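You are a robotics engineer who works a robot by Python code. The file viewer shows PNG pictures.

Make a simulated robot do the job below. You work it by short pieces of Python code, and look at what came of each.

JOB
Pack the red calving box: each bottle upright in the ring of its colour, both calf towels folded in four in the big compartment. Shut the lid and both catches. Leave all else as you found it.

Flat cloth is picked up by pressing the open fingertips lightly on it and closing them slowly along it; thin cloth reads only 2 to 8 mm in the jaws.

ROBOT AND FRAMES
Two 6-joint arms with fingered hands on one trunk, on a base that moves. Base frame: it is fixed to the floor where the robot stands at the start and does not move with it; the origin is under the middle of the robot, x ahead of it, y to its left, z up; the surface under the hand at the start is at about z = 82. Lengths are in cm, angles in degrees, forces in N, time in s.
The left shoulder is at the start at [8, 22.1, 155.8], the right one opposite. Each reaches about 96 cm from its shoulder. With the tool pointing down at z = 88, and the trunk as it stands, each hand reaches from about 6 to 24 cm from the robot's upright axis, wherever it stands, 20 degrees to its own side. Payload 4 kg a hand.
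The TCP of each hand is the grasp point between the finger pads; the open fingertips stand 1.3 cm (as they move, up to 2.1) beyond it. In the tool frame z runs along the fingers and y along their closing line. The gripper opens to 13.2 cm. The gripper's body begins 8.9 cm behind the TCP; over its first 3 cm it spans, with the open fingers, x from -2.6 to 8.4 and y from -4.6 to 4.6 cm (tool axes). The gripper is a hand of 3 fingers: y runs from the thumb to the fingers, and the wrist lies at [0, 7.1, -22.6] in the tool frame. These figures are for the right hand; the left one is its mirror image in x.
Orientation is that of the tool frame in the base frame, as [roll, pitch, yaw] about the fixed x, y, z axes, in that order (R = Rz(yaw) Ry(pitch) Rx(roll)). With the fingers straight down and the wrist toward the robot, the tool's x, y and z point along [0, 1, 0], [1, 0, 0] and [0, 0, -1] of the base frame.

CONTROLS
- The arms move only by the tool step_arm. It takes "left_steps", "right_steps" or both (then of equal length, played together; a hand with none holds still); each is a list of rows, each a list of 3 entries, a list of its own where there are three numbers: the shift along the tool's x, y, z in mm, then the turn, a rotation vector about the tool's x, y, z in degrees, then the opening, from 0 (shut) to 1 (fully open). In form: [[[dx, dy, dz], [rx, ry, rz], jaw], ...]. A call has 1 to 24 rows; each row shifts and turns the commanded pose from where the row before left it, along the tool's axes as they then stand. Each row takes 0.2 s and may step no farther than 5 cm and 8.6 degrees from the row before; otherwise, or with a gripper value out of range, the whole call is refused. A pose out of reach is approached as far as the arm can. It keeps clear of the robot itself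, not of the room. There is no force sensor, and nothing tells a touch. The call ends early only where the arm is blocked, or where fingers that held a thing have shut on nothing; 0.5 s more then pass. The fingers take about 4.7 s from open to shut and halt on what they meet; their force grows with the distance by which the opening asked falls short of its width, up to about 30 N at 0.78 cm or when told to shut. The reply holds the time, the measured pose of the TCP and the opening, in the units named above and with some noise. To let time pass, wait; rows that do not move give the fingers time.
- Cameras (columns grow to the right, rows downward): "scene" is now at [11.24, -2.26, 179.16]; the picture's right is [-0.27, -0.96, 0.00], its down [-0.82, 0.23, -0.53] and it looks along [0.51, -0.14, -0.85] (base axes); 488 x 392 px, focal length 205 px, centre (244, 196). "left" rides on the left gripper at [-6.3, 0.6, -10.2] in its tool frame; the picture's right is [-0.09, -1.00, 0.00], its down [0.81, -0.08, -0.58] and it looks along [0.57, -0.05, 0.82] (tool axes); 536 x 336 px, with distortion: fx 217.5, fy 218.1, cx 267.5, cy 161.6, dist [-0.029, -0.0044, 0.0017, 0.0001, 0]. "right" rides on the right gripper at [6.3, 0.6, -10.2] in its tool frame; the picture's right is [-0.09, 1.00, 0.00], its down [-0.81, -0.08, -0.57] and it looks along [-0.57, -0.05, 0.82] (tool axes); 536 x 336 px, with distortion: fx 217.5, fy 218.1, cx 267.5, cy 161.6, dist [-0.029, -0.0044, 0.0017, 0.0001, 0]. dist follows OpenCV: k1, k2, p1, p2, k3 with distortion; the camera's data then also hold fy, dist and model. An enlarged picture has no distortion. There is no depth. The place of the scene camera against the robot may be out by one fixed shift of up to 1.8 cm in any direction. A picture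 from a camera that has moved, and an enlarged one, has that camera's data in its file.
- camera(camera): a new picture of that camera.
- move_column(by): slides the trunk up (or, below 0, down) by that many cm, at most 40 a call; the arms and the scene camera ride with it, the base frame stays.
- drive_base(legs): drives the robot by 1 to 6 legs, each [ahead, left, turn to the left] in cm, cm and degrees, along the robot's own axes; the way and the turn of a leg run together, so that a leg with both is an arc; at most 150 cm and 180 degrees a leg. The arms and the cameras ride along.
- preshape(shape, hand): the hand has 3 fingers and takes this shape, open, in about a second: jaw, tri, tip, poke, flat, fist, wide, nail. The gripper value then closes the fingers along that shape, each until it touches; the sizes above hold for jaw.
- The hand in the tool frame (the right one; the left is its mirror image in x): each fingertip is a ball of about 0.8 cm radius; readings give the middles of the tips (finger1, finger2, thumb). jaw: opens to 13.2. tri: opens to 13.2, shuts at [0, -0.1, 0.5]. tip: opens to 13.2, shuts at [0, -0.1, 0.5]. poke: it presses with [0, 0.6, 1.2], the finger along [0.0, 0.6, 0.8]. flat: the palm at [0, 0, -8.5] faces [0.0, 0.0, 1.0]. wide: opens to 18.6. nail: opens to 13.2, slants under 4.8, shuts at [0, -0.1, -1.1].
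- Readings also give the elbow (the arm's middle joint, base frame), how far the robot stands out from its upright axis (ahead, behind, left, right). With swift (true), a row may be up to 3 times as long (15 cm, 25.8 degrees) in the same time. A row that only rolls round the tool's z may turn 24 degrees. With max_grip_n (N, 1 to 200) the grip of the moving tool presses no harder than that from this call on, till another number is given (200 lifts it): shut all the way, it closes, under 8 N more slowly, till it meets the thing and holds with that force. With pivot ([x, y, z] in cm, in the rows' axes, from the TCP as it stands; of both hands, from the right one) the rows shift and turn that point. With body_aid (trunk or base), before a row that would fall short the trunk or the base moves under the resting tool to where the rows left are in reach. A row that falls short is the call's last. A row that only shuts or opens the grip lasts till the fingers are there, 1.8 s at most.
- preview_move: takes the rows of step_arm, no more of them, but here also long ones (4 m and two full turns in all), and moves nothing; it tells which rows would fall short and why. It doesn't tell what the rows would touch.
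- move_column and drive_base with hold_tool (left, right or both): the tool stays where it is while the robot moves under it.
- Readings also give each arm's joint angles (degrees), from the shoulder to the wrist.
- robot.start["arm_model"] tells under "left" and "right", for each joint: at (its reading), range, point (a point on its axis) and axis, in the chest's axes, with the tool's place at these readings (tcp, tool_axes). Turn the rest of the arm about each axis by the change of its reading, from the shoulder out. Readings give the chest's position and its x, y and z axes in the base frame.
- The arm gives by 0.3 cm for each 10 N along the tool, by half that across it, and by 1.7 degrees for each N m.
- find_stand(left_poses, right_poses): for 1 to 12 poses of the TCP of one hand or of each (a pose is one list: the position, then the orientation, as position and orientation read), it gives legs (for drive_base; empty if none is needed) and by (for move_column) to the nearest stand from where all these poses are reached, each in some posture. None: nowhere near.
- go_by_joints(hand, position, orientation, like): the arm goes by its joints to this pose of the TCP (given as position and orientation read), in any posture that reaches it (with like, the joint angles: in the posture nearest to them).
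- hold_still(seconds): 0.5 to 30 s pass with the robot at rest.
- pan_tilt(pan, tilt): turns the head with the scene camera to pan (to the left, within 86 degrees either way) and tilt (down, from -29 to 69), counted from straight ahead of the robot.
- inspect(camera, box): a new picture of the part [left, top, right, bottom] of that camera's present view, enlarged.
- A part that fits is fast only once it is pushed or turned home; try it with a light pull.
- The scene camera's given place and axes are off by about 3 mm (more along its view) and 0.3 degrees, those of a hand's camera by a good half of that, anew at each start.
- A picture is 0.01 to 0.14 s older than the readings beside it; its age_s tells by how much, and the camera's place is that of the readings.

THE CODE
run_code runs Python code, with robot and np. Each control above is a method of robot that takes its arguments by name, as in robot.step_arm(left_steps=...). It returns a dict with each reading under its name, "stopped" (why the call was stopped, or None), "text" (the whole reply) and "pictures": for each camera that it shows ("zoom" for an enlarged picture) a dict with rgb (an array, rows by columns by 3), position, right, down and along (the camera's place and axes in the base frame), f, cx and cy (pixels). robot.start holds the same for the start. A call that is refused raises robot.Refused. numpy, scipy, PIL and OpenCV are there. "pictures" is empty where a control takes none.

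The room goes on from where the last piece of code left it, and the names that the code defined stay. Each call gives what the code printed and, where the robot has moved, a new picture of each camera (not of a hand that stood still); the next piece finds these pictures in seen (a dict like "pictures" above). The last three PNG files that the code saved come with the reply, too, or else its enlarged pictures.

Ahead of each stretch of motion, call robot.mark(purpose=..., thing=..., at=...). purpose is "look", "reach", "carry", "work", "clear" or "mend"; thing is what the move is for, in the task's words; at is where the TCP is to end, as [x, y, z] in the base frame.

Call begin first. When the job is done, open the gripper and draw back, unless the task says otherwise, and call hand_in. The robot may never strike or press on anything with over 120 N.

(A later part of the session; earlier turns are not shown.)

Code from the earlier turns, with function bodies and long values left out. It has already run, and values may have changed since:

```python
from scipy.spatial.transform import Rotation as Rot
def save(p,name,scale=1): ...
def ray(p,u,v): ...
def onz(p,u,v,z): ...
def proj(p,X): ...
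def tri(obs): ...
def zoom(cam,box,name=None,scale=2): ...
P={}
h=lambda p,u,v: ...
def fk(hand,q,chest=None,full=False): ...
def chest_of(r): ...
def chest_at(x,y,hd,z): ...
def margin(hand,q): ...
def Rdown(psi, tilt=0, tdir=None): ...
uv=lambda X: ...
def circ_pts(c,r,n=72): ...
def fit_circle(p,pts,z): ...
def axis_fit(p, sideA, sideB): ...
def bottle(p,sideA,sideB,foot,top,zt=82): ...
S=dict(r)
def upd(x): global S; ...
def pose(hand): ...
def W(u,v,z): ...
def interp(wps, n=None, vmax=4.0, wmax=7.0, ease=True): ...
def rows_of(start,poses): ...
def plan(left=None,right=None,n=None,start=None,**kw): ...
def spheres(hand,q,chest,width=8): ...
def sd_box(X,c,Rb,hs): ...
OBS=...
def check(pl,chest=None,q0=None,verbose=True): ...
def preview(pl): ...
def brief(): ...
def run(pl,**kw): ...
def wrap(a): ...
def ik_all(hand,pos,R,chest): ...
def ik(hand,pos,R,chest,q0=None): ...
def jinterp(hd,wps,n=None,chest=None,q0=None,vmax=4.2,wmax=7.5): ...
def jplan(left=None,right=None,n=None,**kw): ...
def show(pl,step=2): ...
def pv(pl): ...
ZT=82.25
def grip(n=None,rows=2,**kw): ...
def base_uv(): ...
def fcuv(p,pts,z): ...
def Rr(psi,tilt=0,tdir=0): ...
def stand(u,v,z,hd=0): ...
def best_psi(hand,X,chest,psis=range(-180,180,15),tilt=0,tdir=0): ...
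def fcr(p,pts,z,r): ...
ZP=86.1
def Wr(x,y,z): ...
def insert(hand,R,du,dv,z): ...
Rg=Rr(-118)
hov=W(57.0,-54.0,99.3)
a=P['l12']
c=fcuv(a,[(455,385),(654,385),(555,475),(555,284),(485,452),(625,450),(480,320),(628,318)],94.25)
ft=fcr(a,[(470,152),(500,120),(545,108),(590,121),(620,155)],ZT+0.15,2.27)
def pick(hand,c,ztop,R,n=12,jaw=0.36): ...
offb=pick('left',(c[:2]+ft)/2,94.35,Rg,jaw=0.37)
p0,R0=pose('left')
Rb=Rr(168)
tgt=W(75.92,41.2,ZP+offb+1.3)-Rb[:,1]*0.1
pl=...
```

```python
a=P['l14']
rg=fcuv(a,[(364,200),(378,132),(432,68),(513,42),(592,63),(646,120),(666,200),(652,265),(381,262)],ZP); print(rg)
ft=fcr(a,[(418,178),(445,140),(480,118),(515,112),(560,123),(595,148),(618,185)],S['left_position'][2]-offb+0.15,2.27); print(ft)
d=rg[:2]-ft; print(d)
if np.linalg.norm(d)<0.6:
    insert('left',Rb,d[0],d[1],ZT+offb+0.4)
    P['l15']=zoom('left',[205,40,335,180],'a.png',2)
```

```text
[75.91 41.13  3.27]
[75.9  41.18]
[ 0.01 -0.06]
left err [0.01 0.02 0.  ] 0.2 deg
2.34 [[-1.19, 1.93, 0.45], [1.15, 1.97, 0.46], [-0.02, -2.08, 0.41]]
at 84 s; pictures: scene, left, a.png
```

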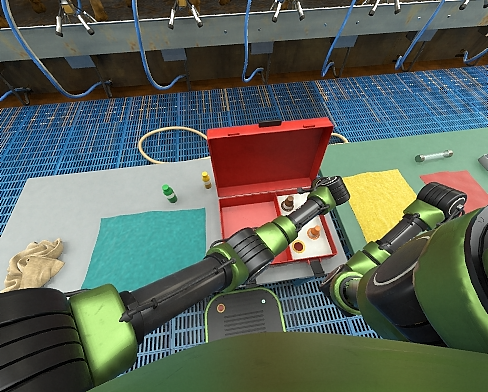

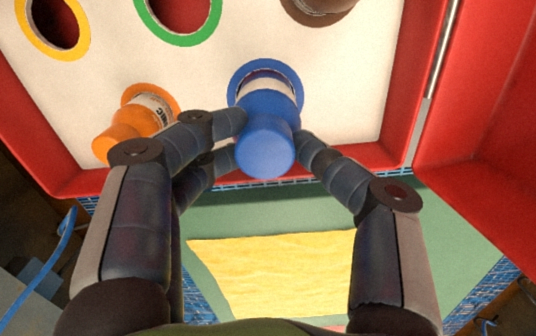

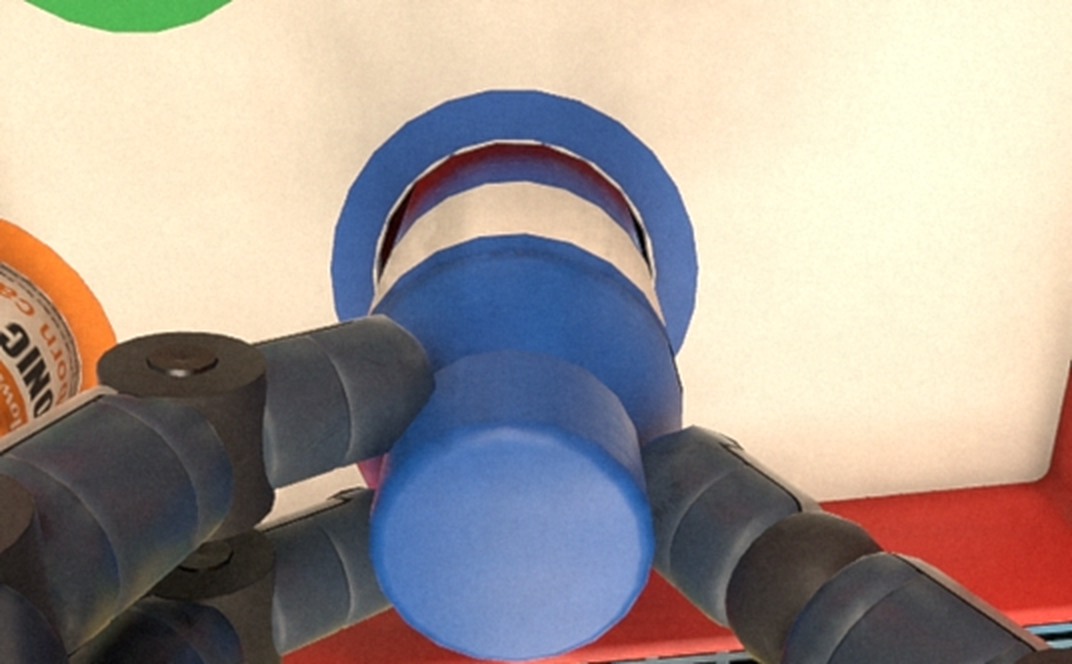

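```python
p0,R0=pose('left'); Rg=Rr(-145); hov=W(58.2,-19.9,98.7)
pl=plan(left=[(p0+[0,0,4.5],R0,0.37),(W(78,22,100),Rr(-178),0.38),(W(74,-6,100),Rr(-155),0.39),(hov,Rg,0.39)],vmax=4.5); check(pl)
if pv(pl):
    robot.mark(purpose='clear',thing='blue bottle',at=(p0+[0,0,4.5]).tolist())
    grip(left=0.35,rows=1)
    robot.mark(purpose='reach',thing='green bottle',at=W(58.2,-19.9,93).tolist())
    run(pl); brief()
    P['l16']=zoom('left',[190,30,350,170],'a.png',2)
```

```text
left 21 rows ikerr 0.00 margin 23 jump 11 q [   1.   20.    0.   91.  -21.  -77. -148.] {'table': (16.2, 'hand(0, 2.9949515432585803, -4.5)', 0), 'box': (8.5, 'hand(0, 2.9949515432585803, -4.5)', 0), 'lid': (6.5, 'hand(0, -3.62329111443381, -4.5)', 1)}
preview ok
grip {'left': 4.5} None
left err [-0.04 -0.05  0.21] 0.4 deg
t 90.1 stopped None base [119.77, 21.25, -173.6] chest z 146.37
  left uvz [ 58.16 -19.95  98.91] ori [-179.7, 0.1, 131.5] w 4.93 q [   1.   19.    0.   93.  -22.  -78. -148.]
  right uvz [ 95.75  68.91 100.64] ori [-179.7, -0.1, -19.6] w 4.08 q [  58.    6.    0.  114.  -33.  -95. -132.]
at 90 s; pictures: scene, left, a.png
```

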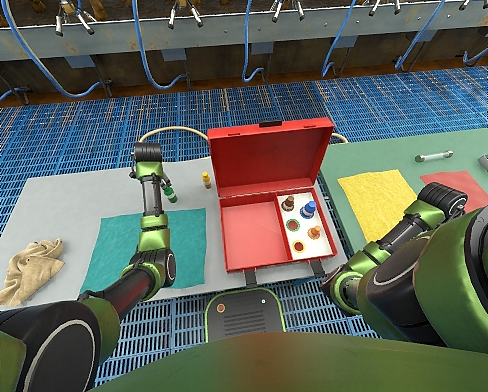

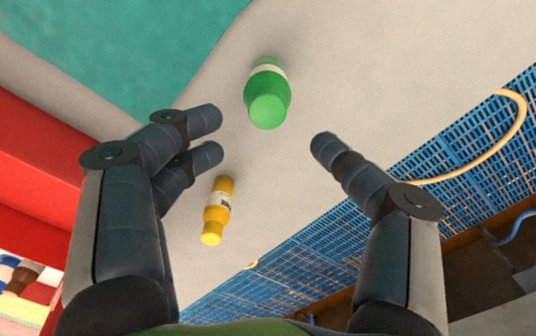

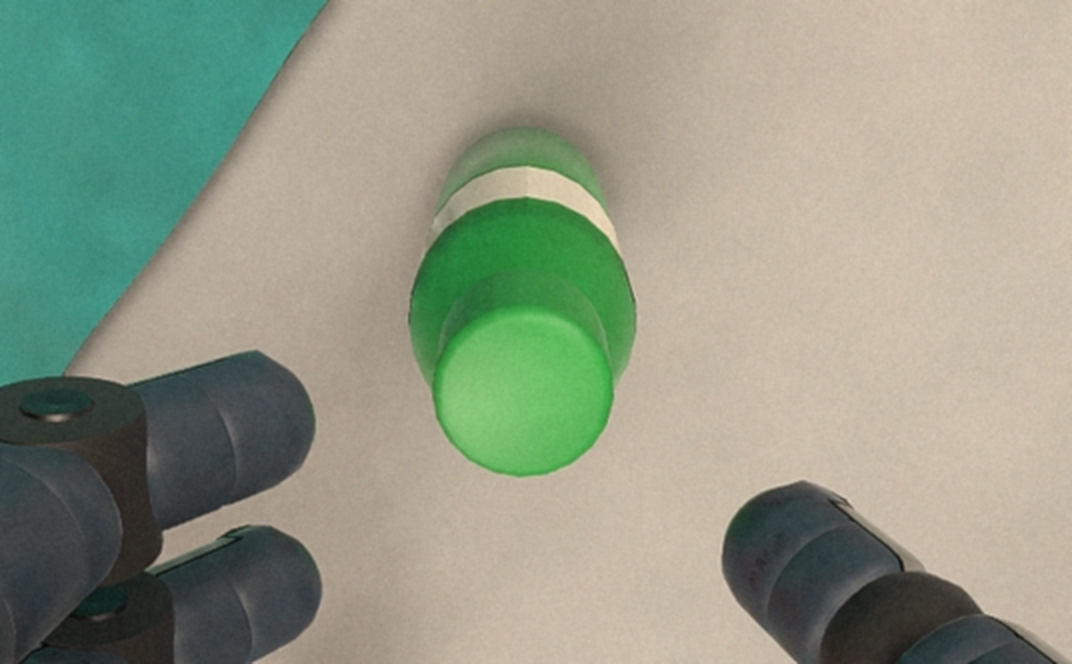

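```python
a=P['l16']; P['l16f']=seen['left']
c=fcuv(a,[(433,395),(614,395),(522,477),(524,304),(460,455),(587,455),(460,333),(588,333)],93.65); print('top',c)
ft=fcr(a,[(455,166),(485,138),(525,126),(565,137),(593,168)],ZT+0.15,2.08); print('foot',ft)
Y,e=tri([(P['l16f'],210,239),h(P['l9a'],244,570)]); print('yellow',uv(Y),e)
assert np.linalg.norm(c[:2]-ft)<0.4
offb=pick('left',(c[:2]+ft)/2,93.75,Rg,jaw=0.35)
if S['left_width']>1.7:
    p0,R0=pose('left'); Rb=Rr(165)
    tgt=W(81.01,33.36,ZP+offb+1.3)-Rb[:,1]*0.2
    pl=plan(left=[(p0+W(1,0.5,4),R0,0),(W(74,-5,103),Rr(-160),0),(W(81,26,103.5),Rr(170),0),(tgt+[0,0,3.5],Rb,0),(tgt,Rb,0)],vmax=4.3); check(pl)
    if pv(pl):
        robot.mark(purpose='carry',thing='green bottle',at=tgt.tolist())
        run(pl,max_grip_n=15); brief()
        P['l17']=zoom('left',[205,40,335,180],'a.png',2)
```

```text
top [ 58.15 -19.88   1.46]
foot [ 58.17 -20.02]
yellow [52.83 -2.6  92.81] [0.01, 0.01]
left err [-0.06  0.06  0.01] 0.4 deg
grip {'left': 2.08} None
[[-1.24, 2.04, 0.45], [1.23, 2.01, 0.45], [-0.02, -1.76, 0.42]] [ 58.   -19.99  92.87]
left 19 rows ikerr 0.00 margin 21 jump 9 q [ -61.   25.    0.   82.  -28.  -78. -136.] {'table': (15.1, 'hand(0, 2.4, -4.5)', 0), 'box': (9.9, 'hand(0, 2.4, -4.5)', 18), 'lid': (8.4, 'hand(0, -3, -9)', 8)}
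preview ok
left err [ 0.24 -0.05  0.05] 0.3 deg
t 97.7 stopped None base [119.77, 21.25, -173.6] chest z 146.37
  left uvz [81.06 33.36 98.07] ori [179.8, -0.1, 81.5] w 2.03 q [ -61.   25.    0.   83.  -28.  -79. -136.]
  right uvz [ 95.72  68.94 100.6 ] ori [-179.8, -0.1, -19.6] w 4.08 q [  58.    6.    0.  114.  -34.  -95. -132.]
at 98 s; pictures: scene, left, a.png
```

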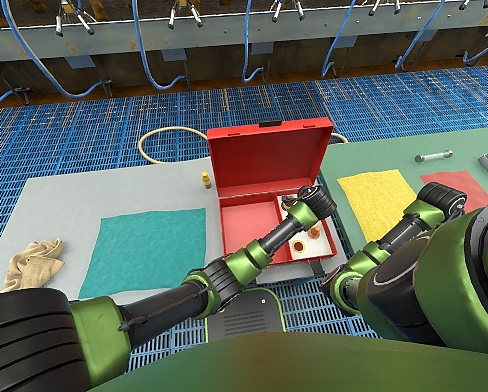

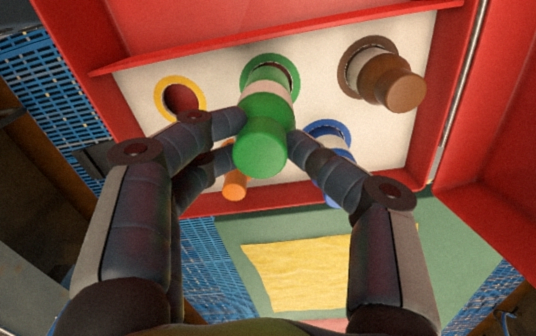

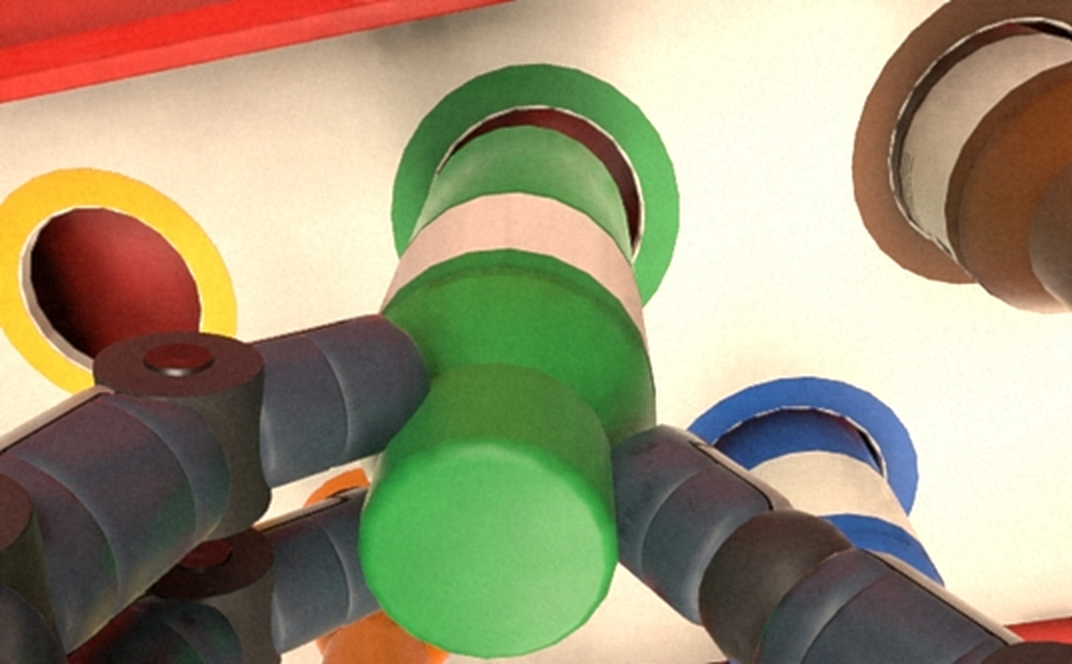

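```python
a=P['l17']
rg=fcuv(a,[(391,205),(410,140),(460,86),(540,64),(610,84),(660,135),(679,205),(668,265),(398,255)],ZP); print(rg)
ft=fcr(a,[(437,180),(462,148),(495,130),(525,126),(565,135),(597,160),(620,195)],S['left_position'][2]-offb+0.15,2.08); print(ft)
print('yellow ring',fcuv(a,[(80,167),(30,180),(150,187),(210,240),(237,315),(30,360),(70,390)],ZP))
d=rg[:2]-ft; print(d)
if np.linalg.norm(d)<0.6:
    insert('left',Rb,d[0],d[1],ZT+offb+0.4)
    P['l18']=zoom('left',[205,40,335,180],'a.png',2)
```

```text
[80.94 33.43  3.07]
[81.15 33.27]
yellow ring [90.52 33.41  2.73]
[-0.21  0.16]
left err [-0.07 -0.   -0.  ] 0.3 deg
2.1 [[-1.24, 2.04, 0.45], [1.23, 2.01, 0.45], [-0.02, -1.76, 0.42]]
at 99 s; pictures: scene, left, a.png
```

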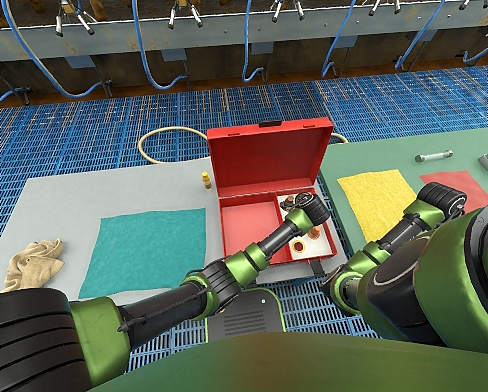

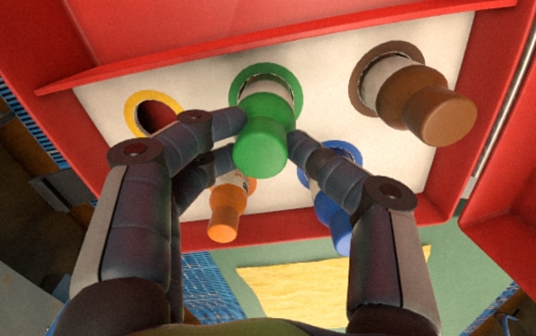

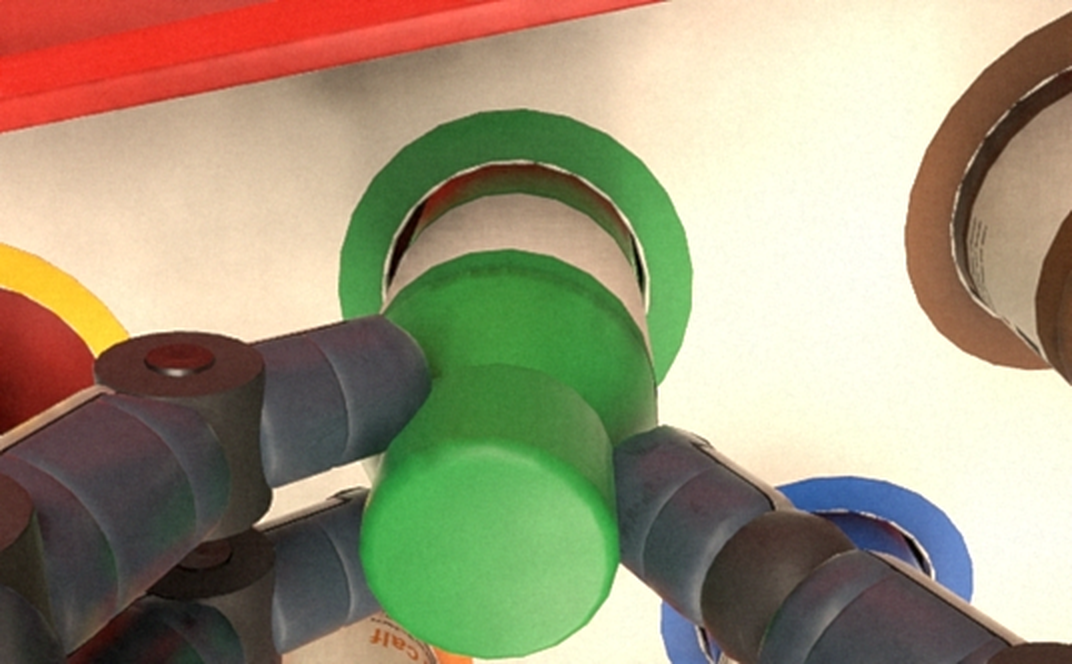

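```python
ch=chest_of(S)
print('lid left edge',uv(tri([h(P['s9b'],870,186),h(P['l0c'],72,452)])[0]), uv(onz(P['s9'],207,129,118.6)))
for psi in (-178,-172,-165,-155):
  for t in (0,5,8):
    R=Rr(psi,t,-90); out=[]
    for z in (91.8,98):
        q,o=ik('left',W(52.7,-2.5,z),R,ch)
        out.append((round(margin('left',q)),min((round(float(sd_box(c,*OBS['lid'])-rad),1),nm) for nm,c,rad in spheres('left',q,ch,4.5))))
    print(psi,t,out)
```

```text
lid left edge [64.72  3.06 91.42] [ 52.7    3.35 118.6 ]
-178 0 [(10, (0.1, 'wrist')), (8, (0.1, 'wrist'))]
-178 5 [(9, (2.0, 'wrist')), (7, (2.0, 'wrist'))]
-178 8 [(7, (3.2, 'wrist')), (7, (3.2, 'wrist'))]
-172 0 [(18, (-0.7, 'wrist')), (15, (-0.6, 'wrist'))]
-172 5 [(16, (1.3, 'wrist')), (14, (1.3, 'wrist'))]
-172 8 [(15, (2.5, 'wrist')), (14, (2.5, 'wrist'))]
-165 0 [(27, (-1.5, 'wrist')), (23, (-1.5, 'wrist'))]
-165 5 [(25, (0.4, 'wrist')), (22, (0.5, 'wrist'))]
-165 8 [(24, (1.6, 'wrist')), (22, (1.7, 'wrist'))]
-155 0 [(38, (-2.7, 'wrist')), (34, (-2.6, 'wrist'))]
-155 5 [(37, (-0.7, 'wrist')), (33, (-0.6, 'wrist'))]
-155 8 [(36, (0.5, 'wrist')), (33, (0.6, 'wrist'))]
at 99 s; pictures: none, as the robot has not moved
```

```python
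p0,R0=pose('left'); Rg=Rr(-174,6,-90); hov=W(52.7,-2.6,91.8)-Rg[:,2]*5.8
pl=plan(left=[(p0+[0,0,4.5],R0,0.36),(W(80,14,99.5),Rr(178,3,-90),0.36),(W(72,-4,99),Rr(-170,6,-90),0.37),(W(60,-6,98.5),Rr(-172,6,-90),0.37),(hov,Rg,0.37)],vmax=4.5); check(pl)
if pv(pl):
    robot.mark(purpose='clear',thing='green bottle',at=(p0+[0,0,4.5]).tolist())
    grip(left=0.33,rows=1)
    robot.mark(purpose='reach',thing='yellow bottle',at=W(52.7,-2.6,91.8).tolist())
    run(pl); brief()
    P['l19']=zoom('left',[190,30,350,170],'a.png',2)
    zoom('scene',[160,110,260,200],'b.png',2)
```

```text
left 18 rows ikerr 0.00 margin 11 jump 9 q [ -10.   28.    0.   77.   -6.  -66. -161.] {'table': (15.7, 'hand(0, 2.993265400524969, -4.5)', 0), 'box': (8.0, 'hand(0, 2.993265400524969, -4.5)', 0), 'lid': (2.6, 'wrist', 17)}
preview ok
grip {'left': 4.3} None
left err [ 0.17 -0.12  0.09] 0.2 deg
t 104.7 stopped None base [119.77, 21.25, -173.6] chest z 146.37
  left uvz [52.87 -3.32 97.66] ori [179.3, -5.8, 102.9] w 4.7 q [ -10.   27.    0.   79.   -7.  -67. -161.]
  right uvz [ 95.74  68.92 100.63] ori [-179.7, -0.1, -19.6] w 4.08 q [  58.    6.    0.  114.  -33.  -95. -132.]
at 105 s; pictures: scene, left, a.png, b.png
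```

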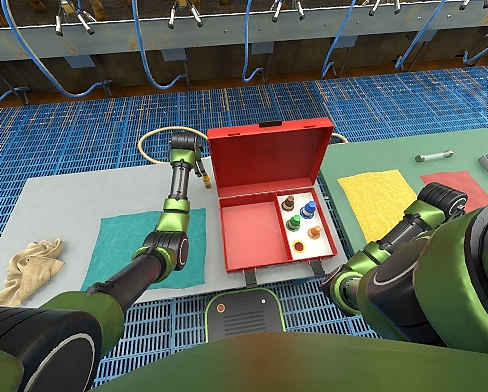

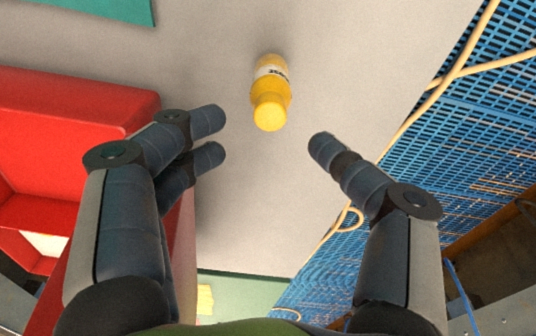

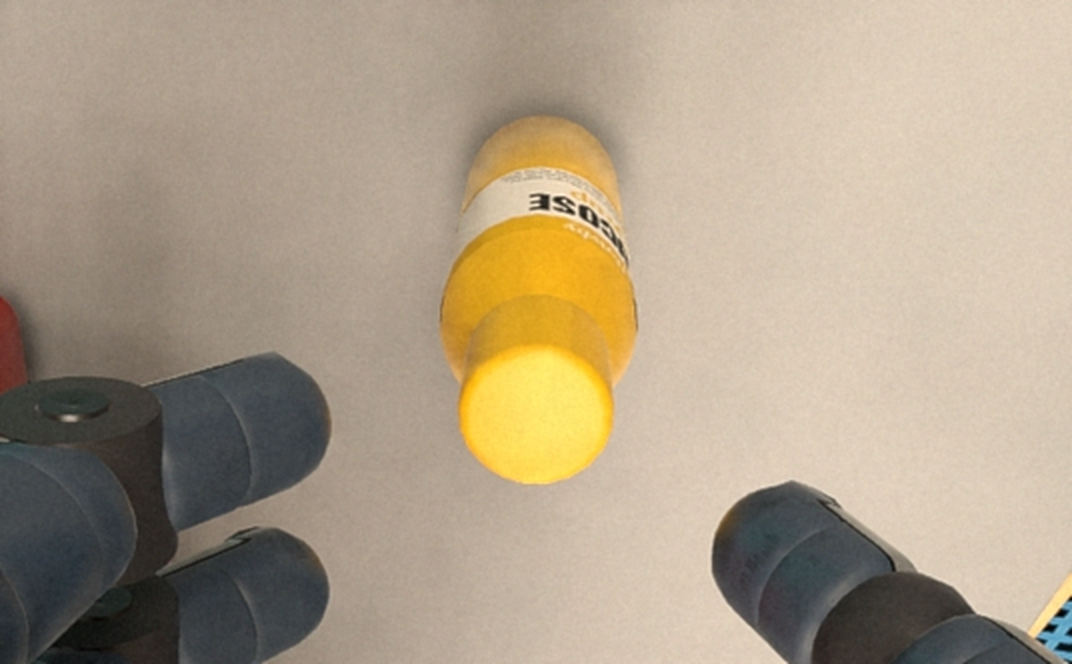

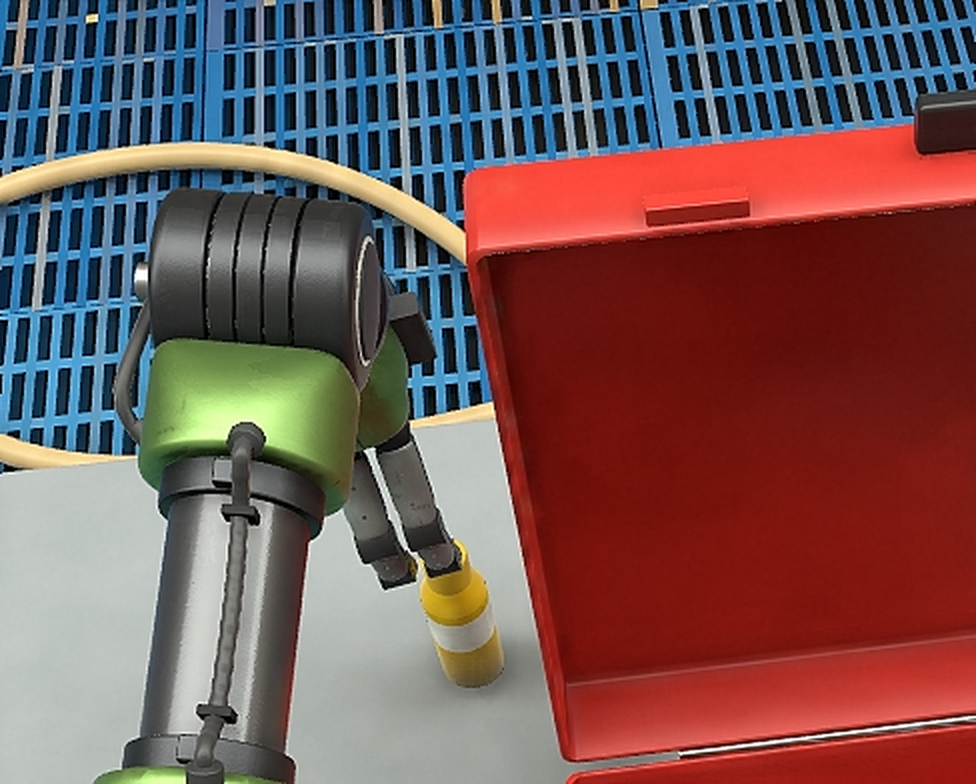

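```python
a=P['l19']
c=fcuv(a,[(459,412),(613,415),(536,485),(537,342),(483,464),(590,464),(483,364),(590,364)],92.5); print('top',c)
ft=fcr(a,[(477,158),(505,127),(545,116),(585,130),(610,163)],ZT+0.15,1.8); print('foot',ft)
assert np.linalg.norm(c[:2]-ft)<0.5
Rg=Rr(-174,3,-90)
offb=pick('left',(c[:2]+ft)/2,92.55,Rg,jaw=0.32)
P['l20']=zoom('left',[205,40,335,180],'a.png',2)
```

```text
top [52.66 -2.4   1.27]
foot [52.67 -2.57]
left err [-0.06  0.01 -0.01] 0.1 deg
grip {'left': 2.02} None
[[-1.22, 1.75, 0.43], [1.21, 1.63, 0.5], [-0.09, -1.68, 0.29]] [52.52 -2.5  91.71]
at 108 s; pictures: scene, left, a.png
```

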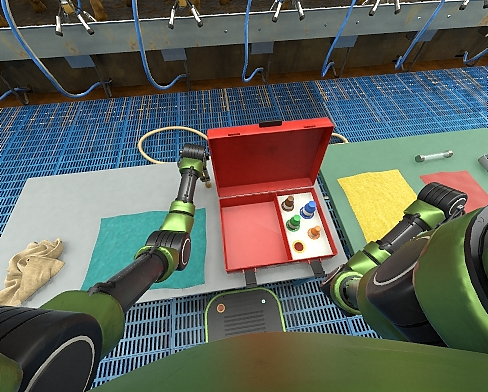

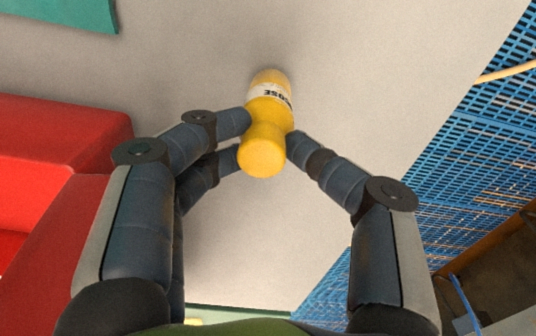

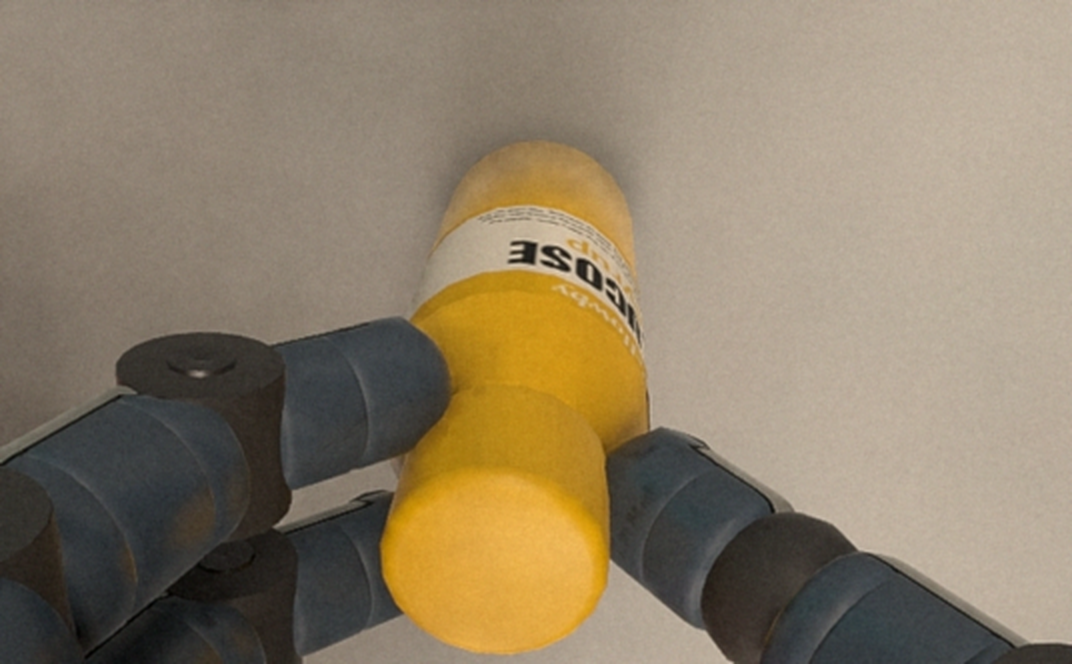

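```python
def Rz(a): return Rot.from_euler('z',a,degrees=True).as_matrix()
p0,R0=pose('left'); Rb=Rz(-31)@Rg
tgt=W(90.52,33.41,ZP+offb+1.3)-Rb[:,1]*0.1
pl=plan(left=[(p0+W(1.5,-1.5,4),Rg,0),(W(64,-6,100),Rg,0),(W(78,0,102.3),Rz(-3)@Rg,0),(W(89,26,102.3),Rz(-27)@Rg,0),(tgt+[0,0,3.5],Rb,0),(tgt,Rb,0)],vmax=4.3); check(pl)
if pv(pl):
    robot.mark(purpose='carry',thing='yellow bottle',at=tgt.tolist())
    run(pl,max_grip_n=15); brief()
    P['l21']=zoom('left',[205,40,335,180],'a.png',2)
```

```text
left 19 rows ikerr 0.00 margin 9 jump 10 q [ -68.   16.    0.   93.  -25.  -78. -137.] {'table': (13.7, 'hand(0, 2.4, -4.5)', 0), 'box': (8.8, 'hand(0, 2.4, -4.5)', 18), 'lid': (1.6, 'wrist', 0)}
preview ok
left err [ 0.05 -0.04 -0.01] 0.3 deg
t 112.8 stopped None base [119.77, 21.25, -173.6] chest z 146.37
  left uvz [90.48 33.41 96.85] ori [179.7, -2.8, 71.5] w 1.86 q [ -69.   16.    0.   94.  -25.  -79. -137.]
  right uvz [ 95.72  68.94 100.6 ] ori [-179.8, -0.1, -19.6] w 4.08 q [  58.    6.    0.  114.  -34.  -95. -132.]
at 113 s; pictures: scene, left, a.png
```

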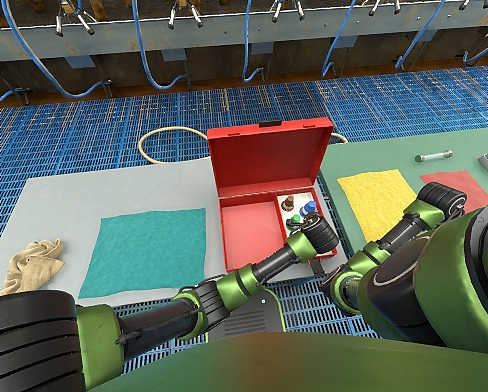

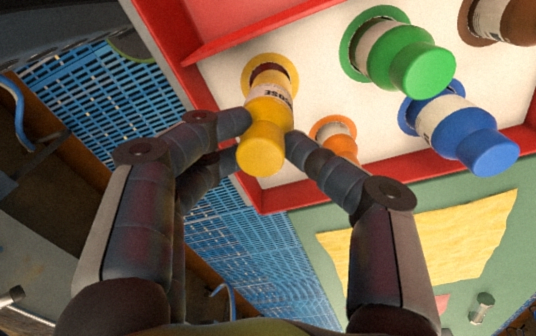

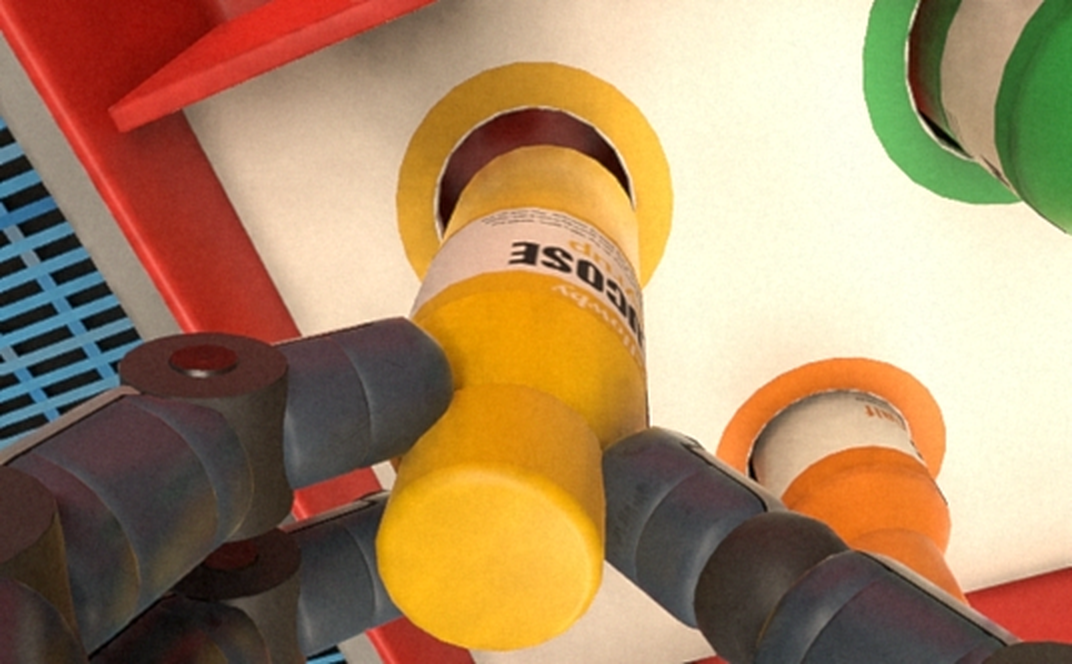

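```python
a=P['l21']
rg=fcuv(a,[(397,195),(412,135),(462,82),(535,62),(605,80),(655,130),(674,200),(662,258),(410,262)],ZP); print(rg)
ft=fcr(a,[(462,195),(487,167),(515,150),(545,146),(580,153),(608,173),(628,200)],S['left_position'][2]-offb+0.15,1.8); print(ft)
d=rg[:2]-ft; print(d)
if np.linalg.norm(d)<0.6:
    insert('left',Rb,d[0],d[1],ZT+offb+0.4)
    P['l22']=zoom('left',[205,40,335,180],'a.png',2)
```

```text
[90.43 33.45  2.78]
[90.33 33.63]
[ 0.1  -0.19]
left err [-0.03  0.01  0.04] 0.1 deg
1.81 [[-1.22, 1.75, 0.43], [1.22, 1.52, 0.44], [-0.06, -1.67, 0.4]]
at 114 s; pictures: scene, left, a.png
```

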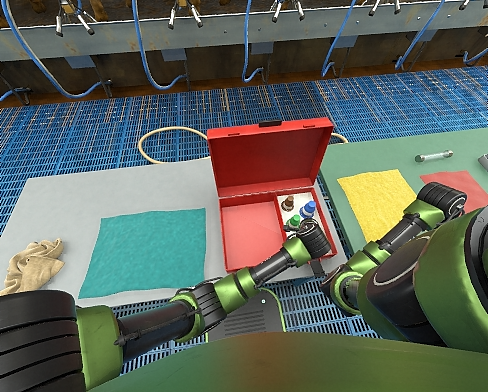

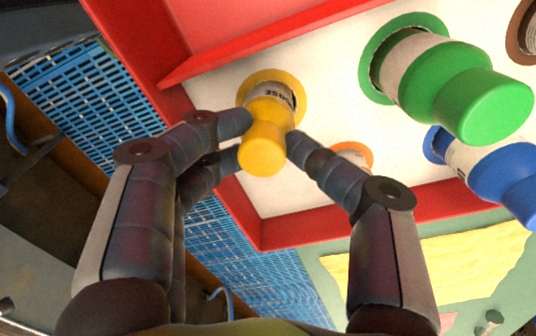

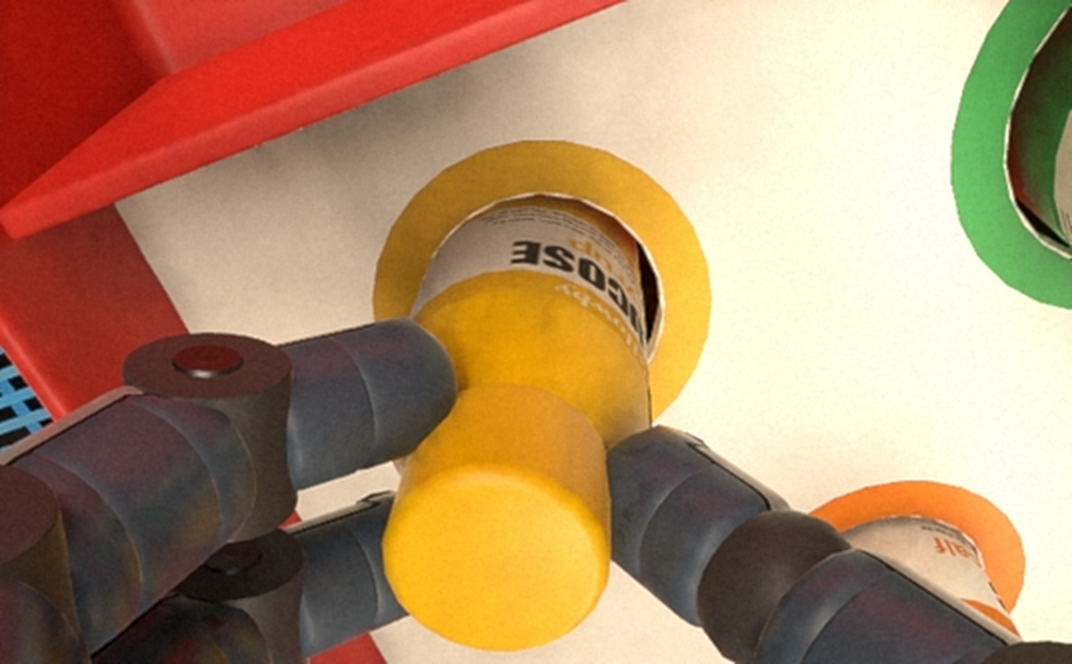

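```python
SOFF=np.array([0.3,-0.7,0])
TC={k:uv(onz(*h(P['s9b'],*x),82.7))+SOFF for k,x in dict(nl=(138,726),nr=(800,647),fl=(258,304),fr=(805,248)).items()}; print(TC)
for st in [(130,-28,146),(133,-28,140),(136,-28,140),(136,-28,134)]:
    ch=stand(*st); print(st)
    for nm,X in [('near',[W(96,-51,83.6)]),('mid',[W(82,-51,96)]),('far',[W(67.5,-51,85)])]:
        print('  ',nm,best_psi('left',X,ch), ik('left',X[0],Rr(-135),ch)[0].round())
    print('   far tilt back',[(t,ik('left',W(67.5,-51,85),Rr(-125,t,180),ch)[0].round().tolist(),round(ik('left',W(67.5,-51,85),Rr(-125,t,180),ch)[1],1)) for t in (15,30)])
```

```text
{'nl': array([ 97.12, -54.15,  82.7 ]), 'nr': array([98.62, -6.28, 82.7 ]), 'fl': array([ 63.74, -52.3 ,  82.7 ]), 'fr': array([65.07, -4.26, 82.7 ])}
(130, -28, 146)
   near [(-165, 14), (-150, 30), (-135, 32), (-120, 33), (-105, 25), (-90, 15), (-75, 6), (75, 4), (90, 12), (105, 22), (120, 32), (135, 32), (150, 31), (165, 22)] [ -11.  -26.    0.  115.  -35.  -68. -117.]
   mid [(-165, 7), (-150, 23), (-135, 28), (-120, 20), (-105, 11), (105, 9), (120, 18), (135, 26), (150, 26), (165, 10)] [  -6.   -3.    0.  116.  -30.  -86. -134.]
   far [(-165, 12), (-150, 31), (-135, 48), (-120, 41), (-105, 33), (-90, 25), (-75, 18), (-60, 12), (-45, 8), (-30, 6), (30, 5), (45, 8), (60, 11), (75, 17), (90, 23), (105, 31), (120, 40), (135, 48), (150, 34), (165, 15)] [  -5.   18.    0.   72.  -33.  -65. -123.]
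   far tilt back [(15, [-5.0, 31.0, 0.0, 51.0, -33.0, -77.0, -119.0], 0), (30, [-4.0, 52.0, 0.0, 12.0, -33.0, -74.0, -117.0], np.float64(1.4))]
(133, -28, 140)
   near [(-165, 11), (-150, 23), (-135, 24), (-120, 26), (-105, 17), (-90, 8), (90, 5), (105, 15), (120, 25), (135, 25), (150, 23), (165, 17)] [  -9.  -22.    0.  122.  -32.  -77. -125.]
   mid [(-165, 5), (-150, 19), (-135, 20), (-120, 13), (-105, 5), (120, 11), (135, 19), (150, 22), (165, 8)] [  -6.    5.    0.  118.  -30.  -95. -139.]
   far [(-165, 9), (-150, 28), (-135, 43), (-120, 35), (-105, 27), (-90, 19), (-75, 12), (-60, 6), (60, 6), (75, 11), (90, 18), (105, 26), (120, 34), (135, 42), (150, 30), (165, 12)] [  -4.   22.    0.   75.  -31.  -72. -128.]
   far tilt back [(15, [-5.0, 36.0, 0.0, 54.0, -33.0, -83.0, -123.0], 0), (30, [-4.0, 57.0, 0.0, 12.0, -32.0, -78.0, -120.0], np.float64(1.1))]
(136, -28, 140)
   near [(-165, 10), (-150, 26), (-135, 28), (-120, 28), (-105, 18), (-90, 8), (90, 6), (105, 15), (120, 25), (135, 28), (150, 27), (165, 15)] [  -8.  -17.    0.  119.  -32.  -77. -126.]
   mid [(-165, 5), (-150, 19), (-135, 21), (-120, 14), (-105, 6), (105, 5), (120, 13), (135, 20), (150, 22), (165, 8)] [  -6.    9.    0.  113.  -30.  -93. -139.]
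   far [(-165, 10), (-150, 29), (-135, 45), (-120, 38), (-105, 30), (-90, 23), (-75, 17), (-60, 5), (75, 17), (90, 22), (105, 29), (120, 37), (135, 45), (150, 31), (165, 13)] [  -4.   28.    0.   67.  -31.  -69. -126.]
   far tilt back [(15, [-4.0, 44.0, 0.0, 40.0, -33.0, -78.0, -119.0], 0), (30, [-4.0, 58.0, 0.0, 12.0, -32.0, -79.0, -121.0], np.float64(3.7))]
(136, -28, 134)
   near [(-165, 8), (-150, 18), (-135, 19), (-120, 19), (-105, 10), (105, 7), (120, 17), (135, 20), (150, 18), (165, 13)] [  -8.  -16.    0.  127.  -31.  -86. -132.]
   mid [(-150, 16), (-135, 13), (-120, 6), (120, 5), (135, 12), (150, 17), (165, 6)] [  -6.   14.    0.  118.  -30. -102. -144.]
   far [(-165, 8), (-150, 25), (-135, 37), (-120, 30), (-105, 23), (-90, 15), (-75, 8), (75, 7), (90, 14), (105, 21), (120, 29), (135, 36), (150, 27), (165, 10)] [  -4.   28.    0.   76.  -30.  -77. -131.]
   far tilt back [(15, [-4.0, 42.0, 0.0, 53.0, -33.0, -88.0, -126.0], 0), (30, [-4.0, 62.0, 0.0, 12.0, -32.0, -82.0, -123.0], np.float64(1.3))]
at 114 s; pictures: none, as the robot has not moved
```

```python
p0,R0=pose('left'); pr,Rr0=pose('right')
RL=Rr(-130);RR=Rr(130)
pl=plan(left=[(p0+[0,0,5],R0,0.33),(W(90,15,99),Rr(180),0.42),(W(89,-14.5,98),RL,0.5)],right=[(W(94,60,101),Rr(80),0.4),(W(89,29,99),RR,0.5)],vmax=4.5); check(pl)
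if pv(pl):
    robot.mark(purpose='clear',thing='yellow bottle',at=(p0+[0,0,5]).tolist())
    grip(left=0.31,rows=1)
    robot.mark(purpose='reach',thing='teal calf towel',at=W(96,-51,84).tolist())
    run(pl)
    upd(robot.drive_base(legs=[[-6,36.5,0.3]])); brief(); print(base_uv())
    P['s23']=zoom('scene',[150,190,330,310],'a.png',2)
    zoom('scene',[290,160,440,280],'b.png',2)
```

```text
left 16 rows ikerr 0.00 margin 10 jump 7 q [ -16.  -24.    0.  137.  -36.  -93. -123.] {'table': (14.5, 'hand(0, 2.8817144574969435, -4.5)', 0), 'box': (6.8, 'hand(0, 2.8817144574969435, -4.5)', 0), 'lid': (20.2, 'hand(0, -3.8849952273534596, -4.5)', 9)}
right 16 rows ikerr 0.00 margin 6 jump 7 q [ -16.  -24.    0.  139.  -36.  -95. -124.] {'table': (18.7, 'hand(0, 4.05, -4.5)', 15), 'box': (11.0, 'hand(0, 4.05, -4.5)', 15), 'lid': (20.7, 'hand(0, -4.05, -4.5)', 15)}
preview ok
grip {'left': 4.06} None
left err [ 0.09  0.03 -0.01] 0.2 deg
right err [ 0.   -0.07 -0.03] 0.1 deg
t 122.3 stopped None base [130.16, -14.1, -173.2] chest z 146.37
  left uvz [ 95.21 -51.28  97.93] ori [179.7, -0.1, 146.9] w 6.5 q [ -17.  -25.    0.  138.  -36.  -94. -122.]
  right uvz [94.95 -7.87 99.06] ori [-179.9, -0.1, 46.9] w 6.46 q [ -16.  -24.    0.  139.  -36.  -95. -124.]
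[ 127.63  -29.19 -179.9 ]
at 122 s; pictures: scene, right, left, a.png, b.png
```

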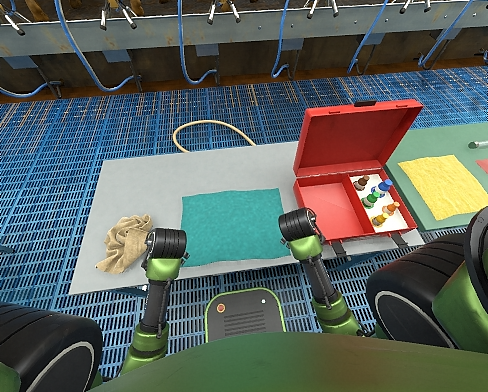

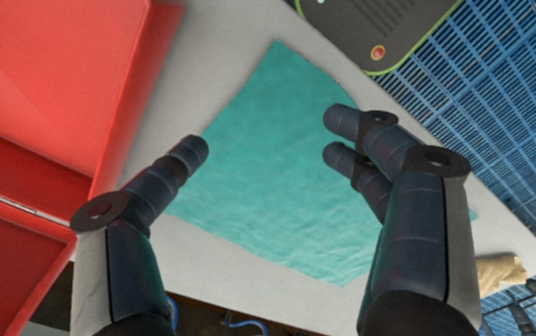

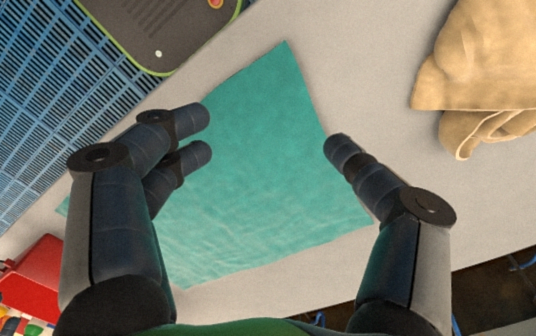

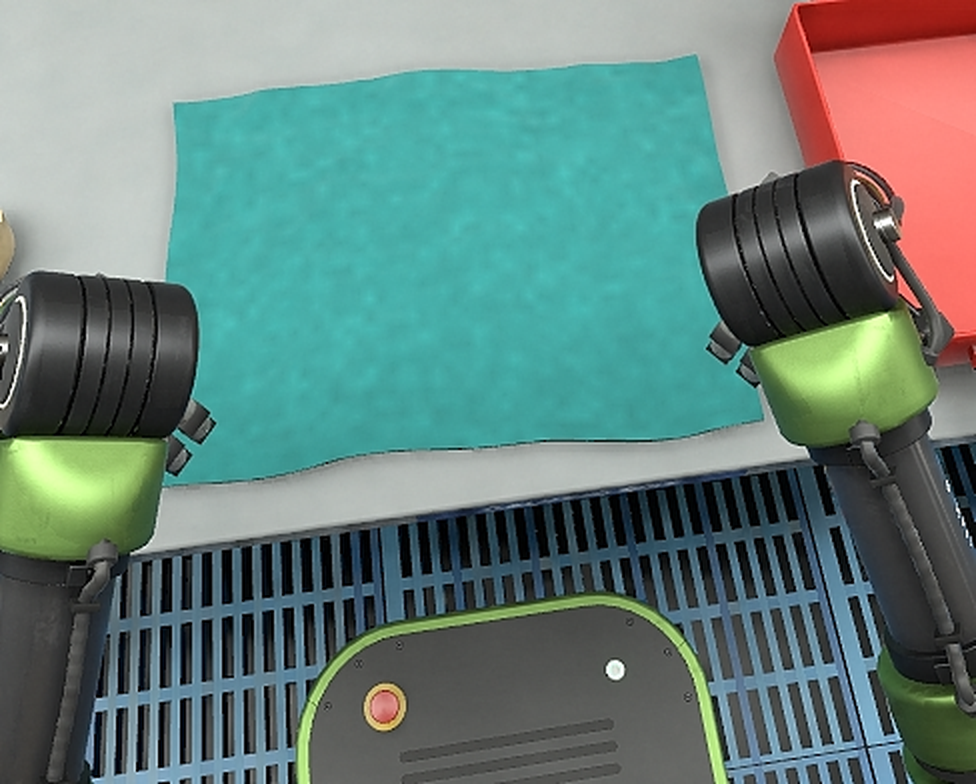

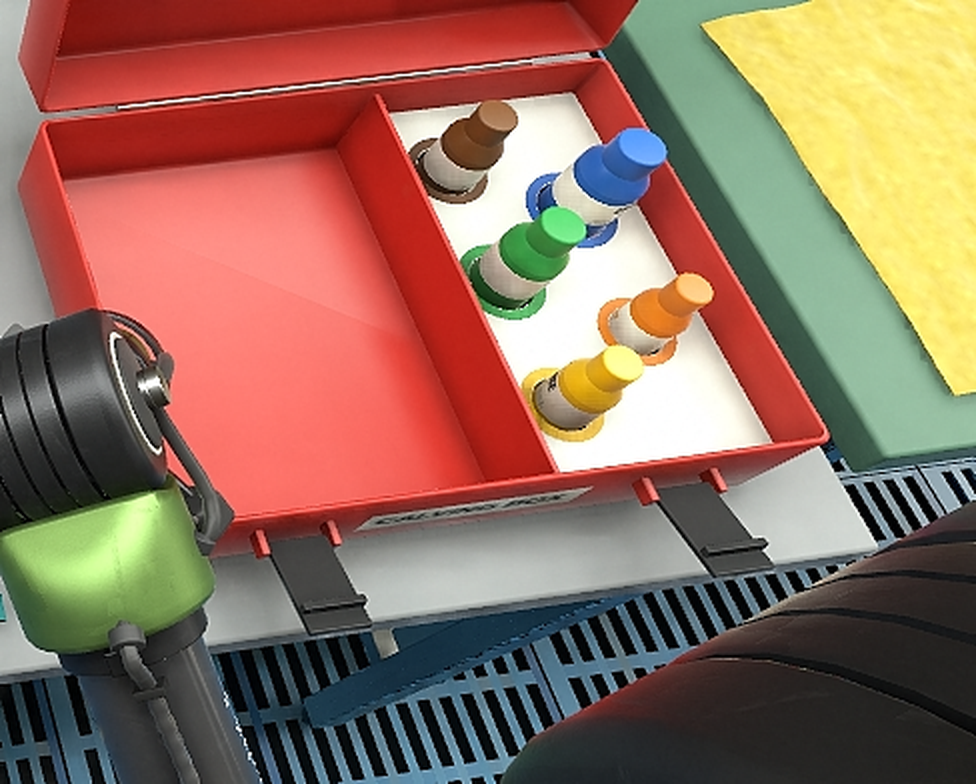

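```python
L=seen['left'];R_=seen['right'];P['l23f']=L;P['r23f']=R_
P['l23a']=zoom('left',[40,20,400,300],'a.png',2);P['r23a']=zoom('right',[140,20,500,300],'b.png',2)
print('nl',uv(tri([(L,285.5,40),(R_,478,217)])[0]),'nr',uv(tri([(L,55,211),(R_,276,40)])[0]),'fl',uv(tri([(L,373,223),(R_,341,288),h(P['s23'],173,102)])[0]),'fr',uv(tri([(L,184,289),h(P['s23'],697,55)])[0]))
```

```text
nl [ 97.24 -54.88  82.57] nr [98.4  -6.48 82.4 ] fl [ 63.48 -52.32  82.68] fr [64.32 -3.63 81.86]
at 122 s; pictures: a.png, b.png
```

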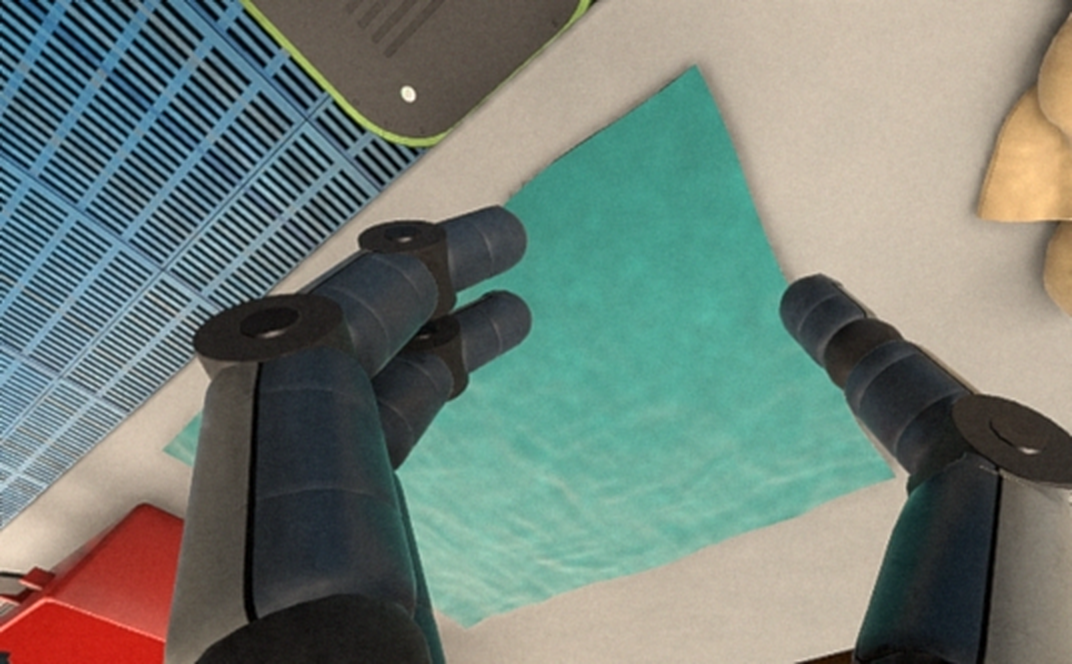

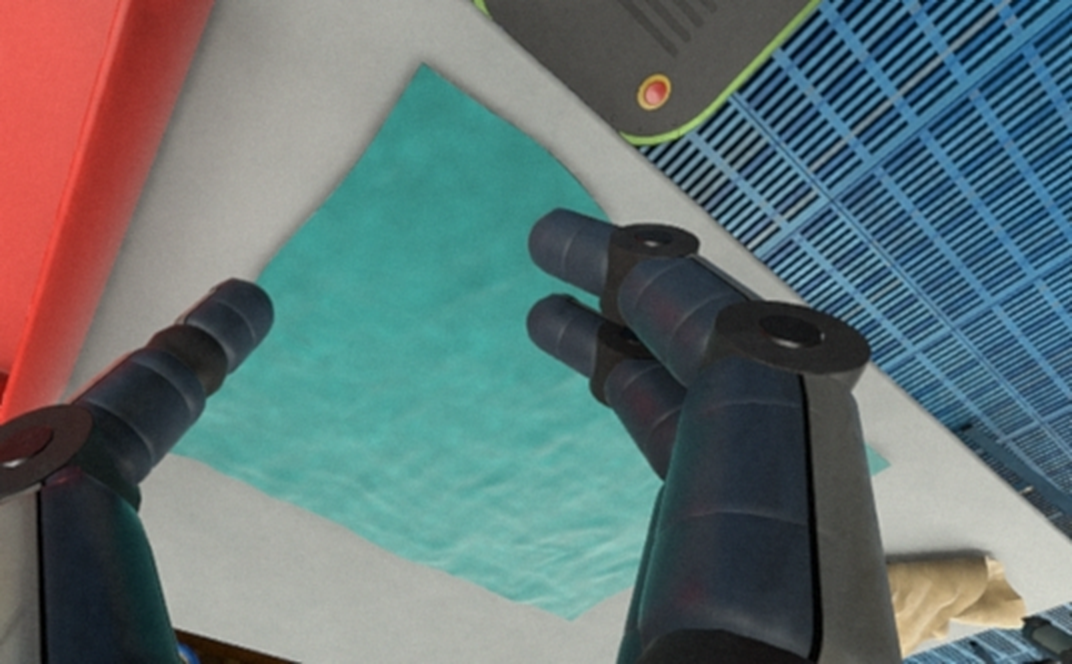

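```python
RL=Rr(-120);RR=Rr(120)
gL=W(94.4,-51.0,83.6); gR=W(95.5,-9.9,83.6)
pl=plan(left=[(gL+[0,0,2.5],RL,0.43),(gL,RL,0.43)],right=[(gR+[0,0,2.5],RR,0.43),(gR,RR,0.43)],vmax=2.5); check(pl)
if pv(pl):
    robot.mark(purpose='reach',thing='teal calf towel',at=gL.tolist())
    run(pl); brief(); print(S['left_fingertips'],S['right_fingertips'])
    P['l24']=zoom('left',[140,50,400,240],'a.png',2)
    P['r24']=zoom('right',[140,50,400,240],'b.png',2)
```

```text
left 8 rows ikerr 0.00 margin 12 jump 4 q [-18. -23.   0. 112. -40. -82. -99.] {'table': (3.3, 'hand(0, 3.819, -4.5)', 7), 'box': (45.2, 'wrist', 7), 'lid': (53.5, 'wrist', 7)}
right 8 rows ikerr 0.00 margin 11 jump 5 q [-21. -24.   0. 113. -39. -84. -96.] {'table': (3.3, 'hand(0, 3.819, -4.5)', 7), 'box': (8.2, 'hand(0, -3.819, -4.5)', 6), 'lid': (27.8, 'hand(0, -4.026596968052855, -4.5)', 0)}
preview ok
left err [-0.04  0.24  0.16] 0.2 deg
right err [-0.02  0.24  0.1 ] 0.5 deg
t 124.5 stopped None base [130.15, -14.07, -173.2] chest z 146.39
  left uvz [ 94.36 -50.76  83.76] ori [179.8, 0.1, 156.6] w 5.79 q [ -17.  -24.    0.  113.  -39.  -82. -100.]
  right uvz [95.48 -9.66 83.7 ] ori [179.5, 0.1, 36.8] w 5.74 q [-22. -24.   0. 114. -39. -84. -96.]
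[[-1.15, 3.73, 0.5], [1.25, 3.7, 0.46], [0.03, -3.75, 0.38]] [[1.19, 3.74, 0.58], [-1.22, 3.72, 0.54], [-0.02, -3.79, 0.52]]
at 125 s; pictures: scene, right, left, a.png, b.png
```

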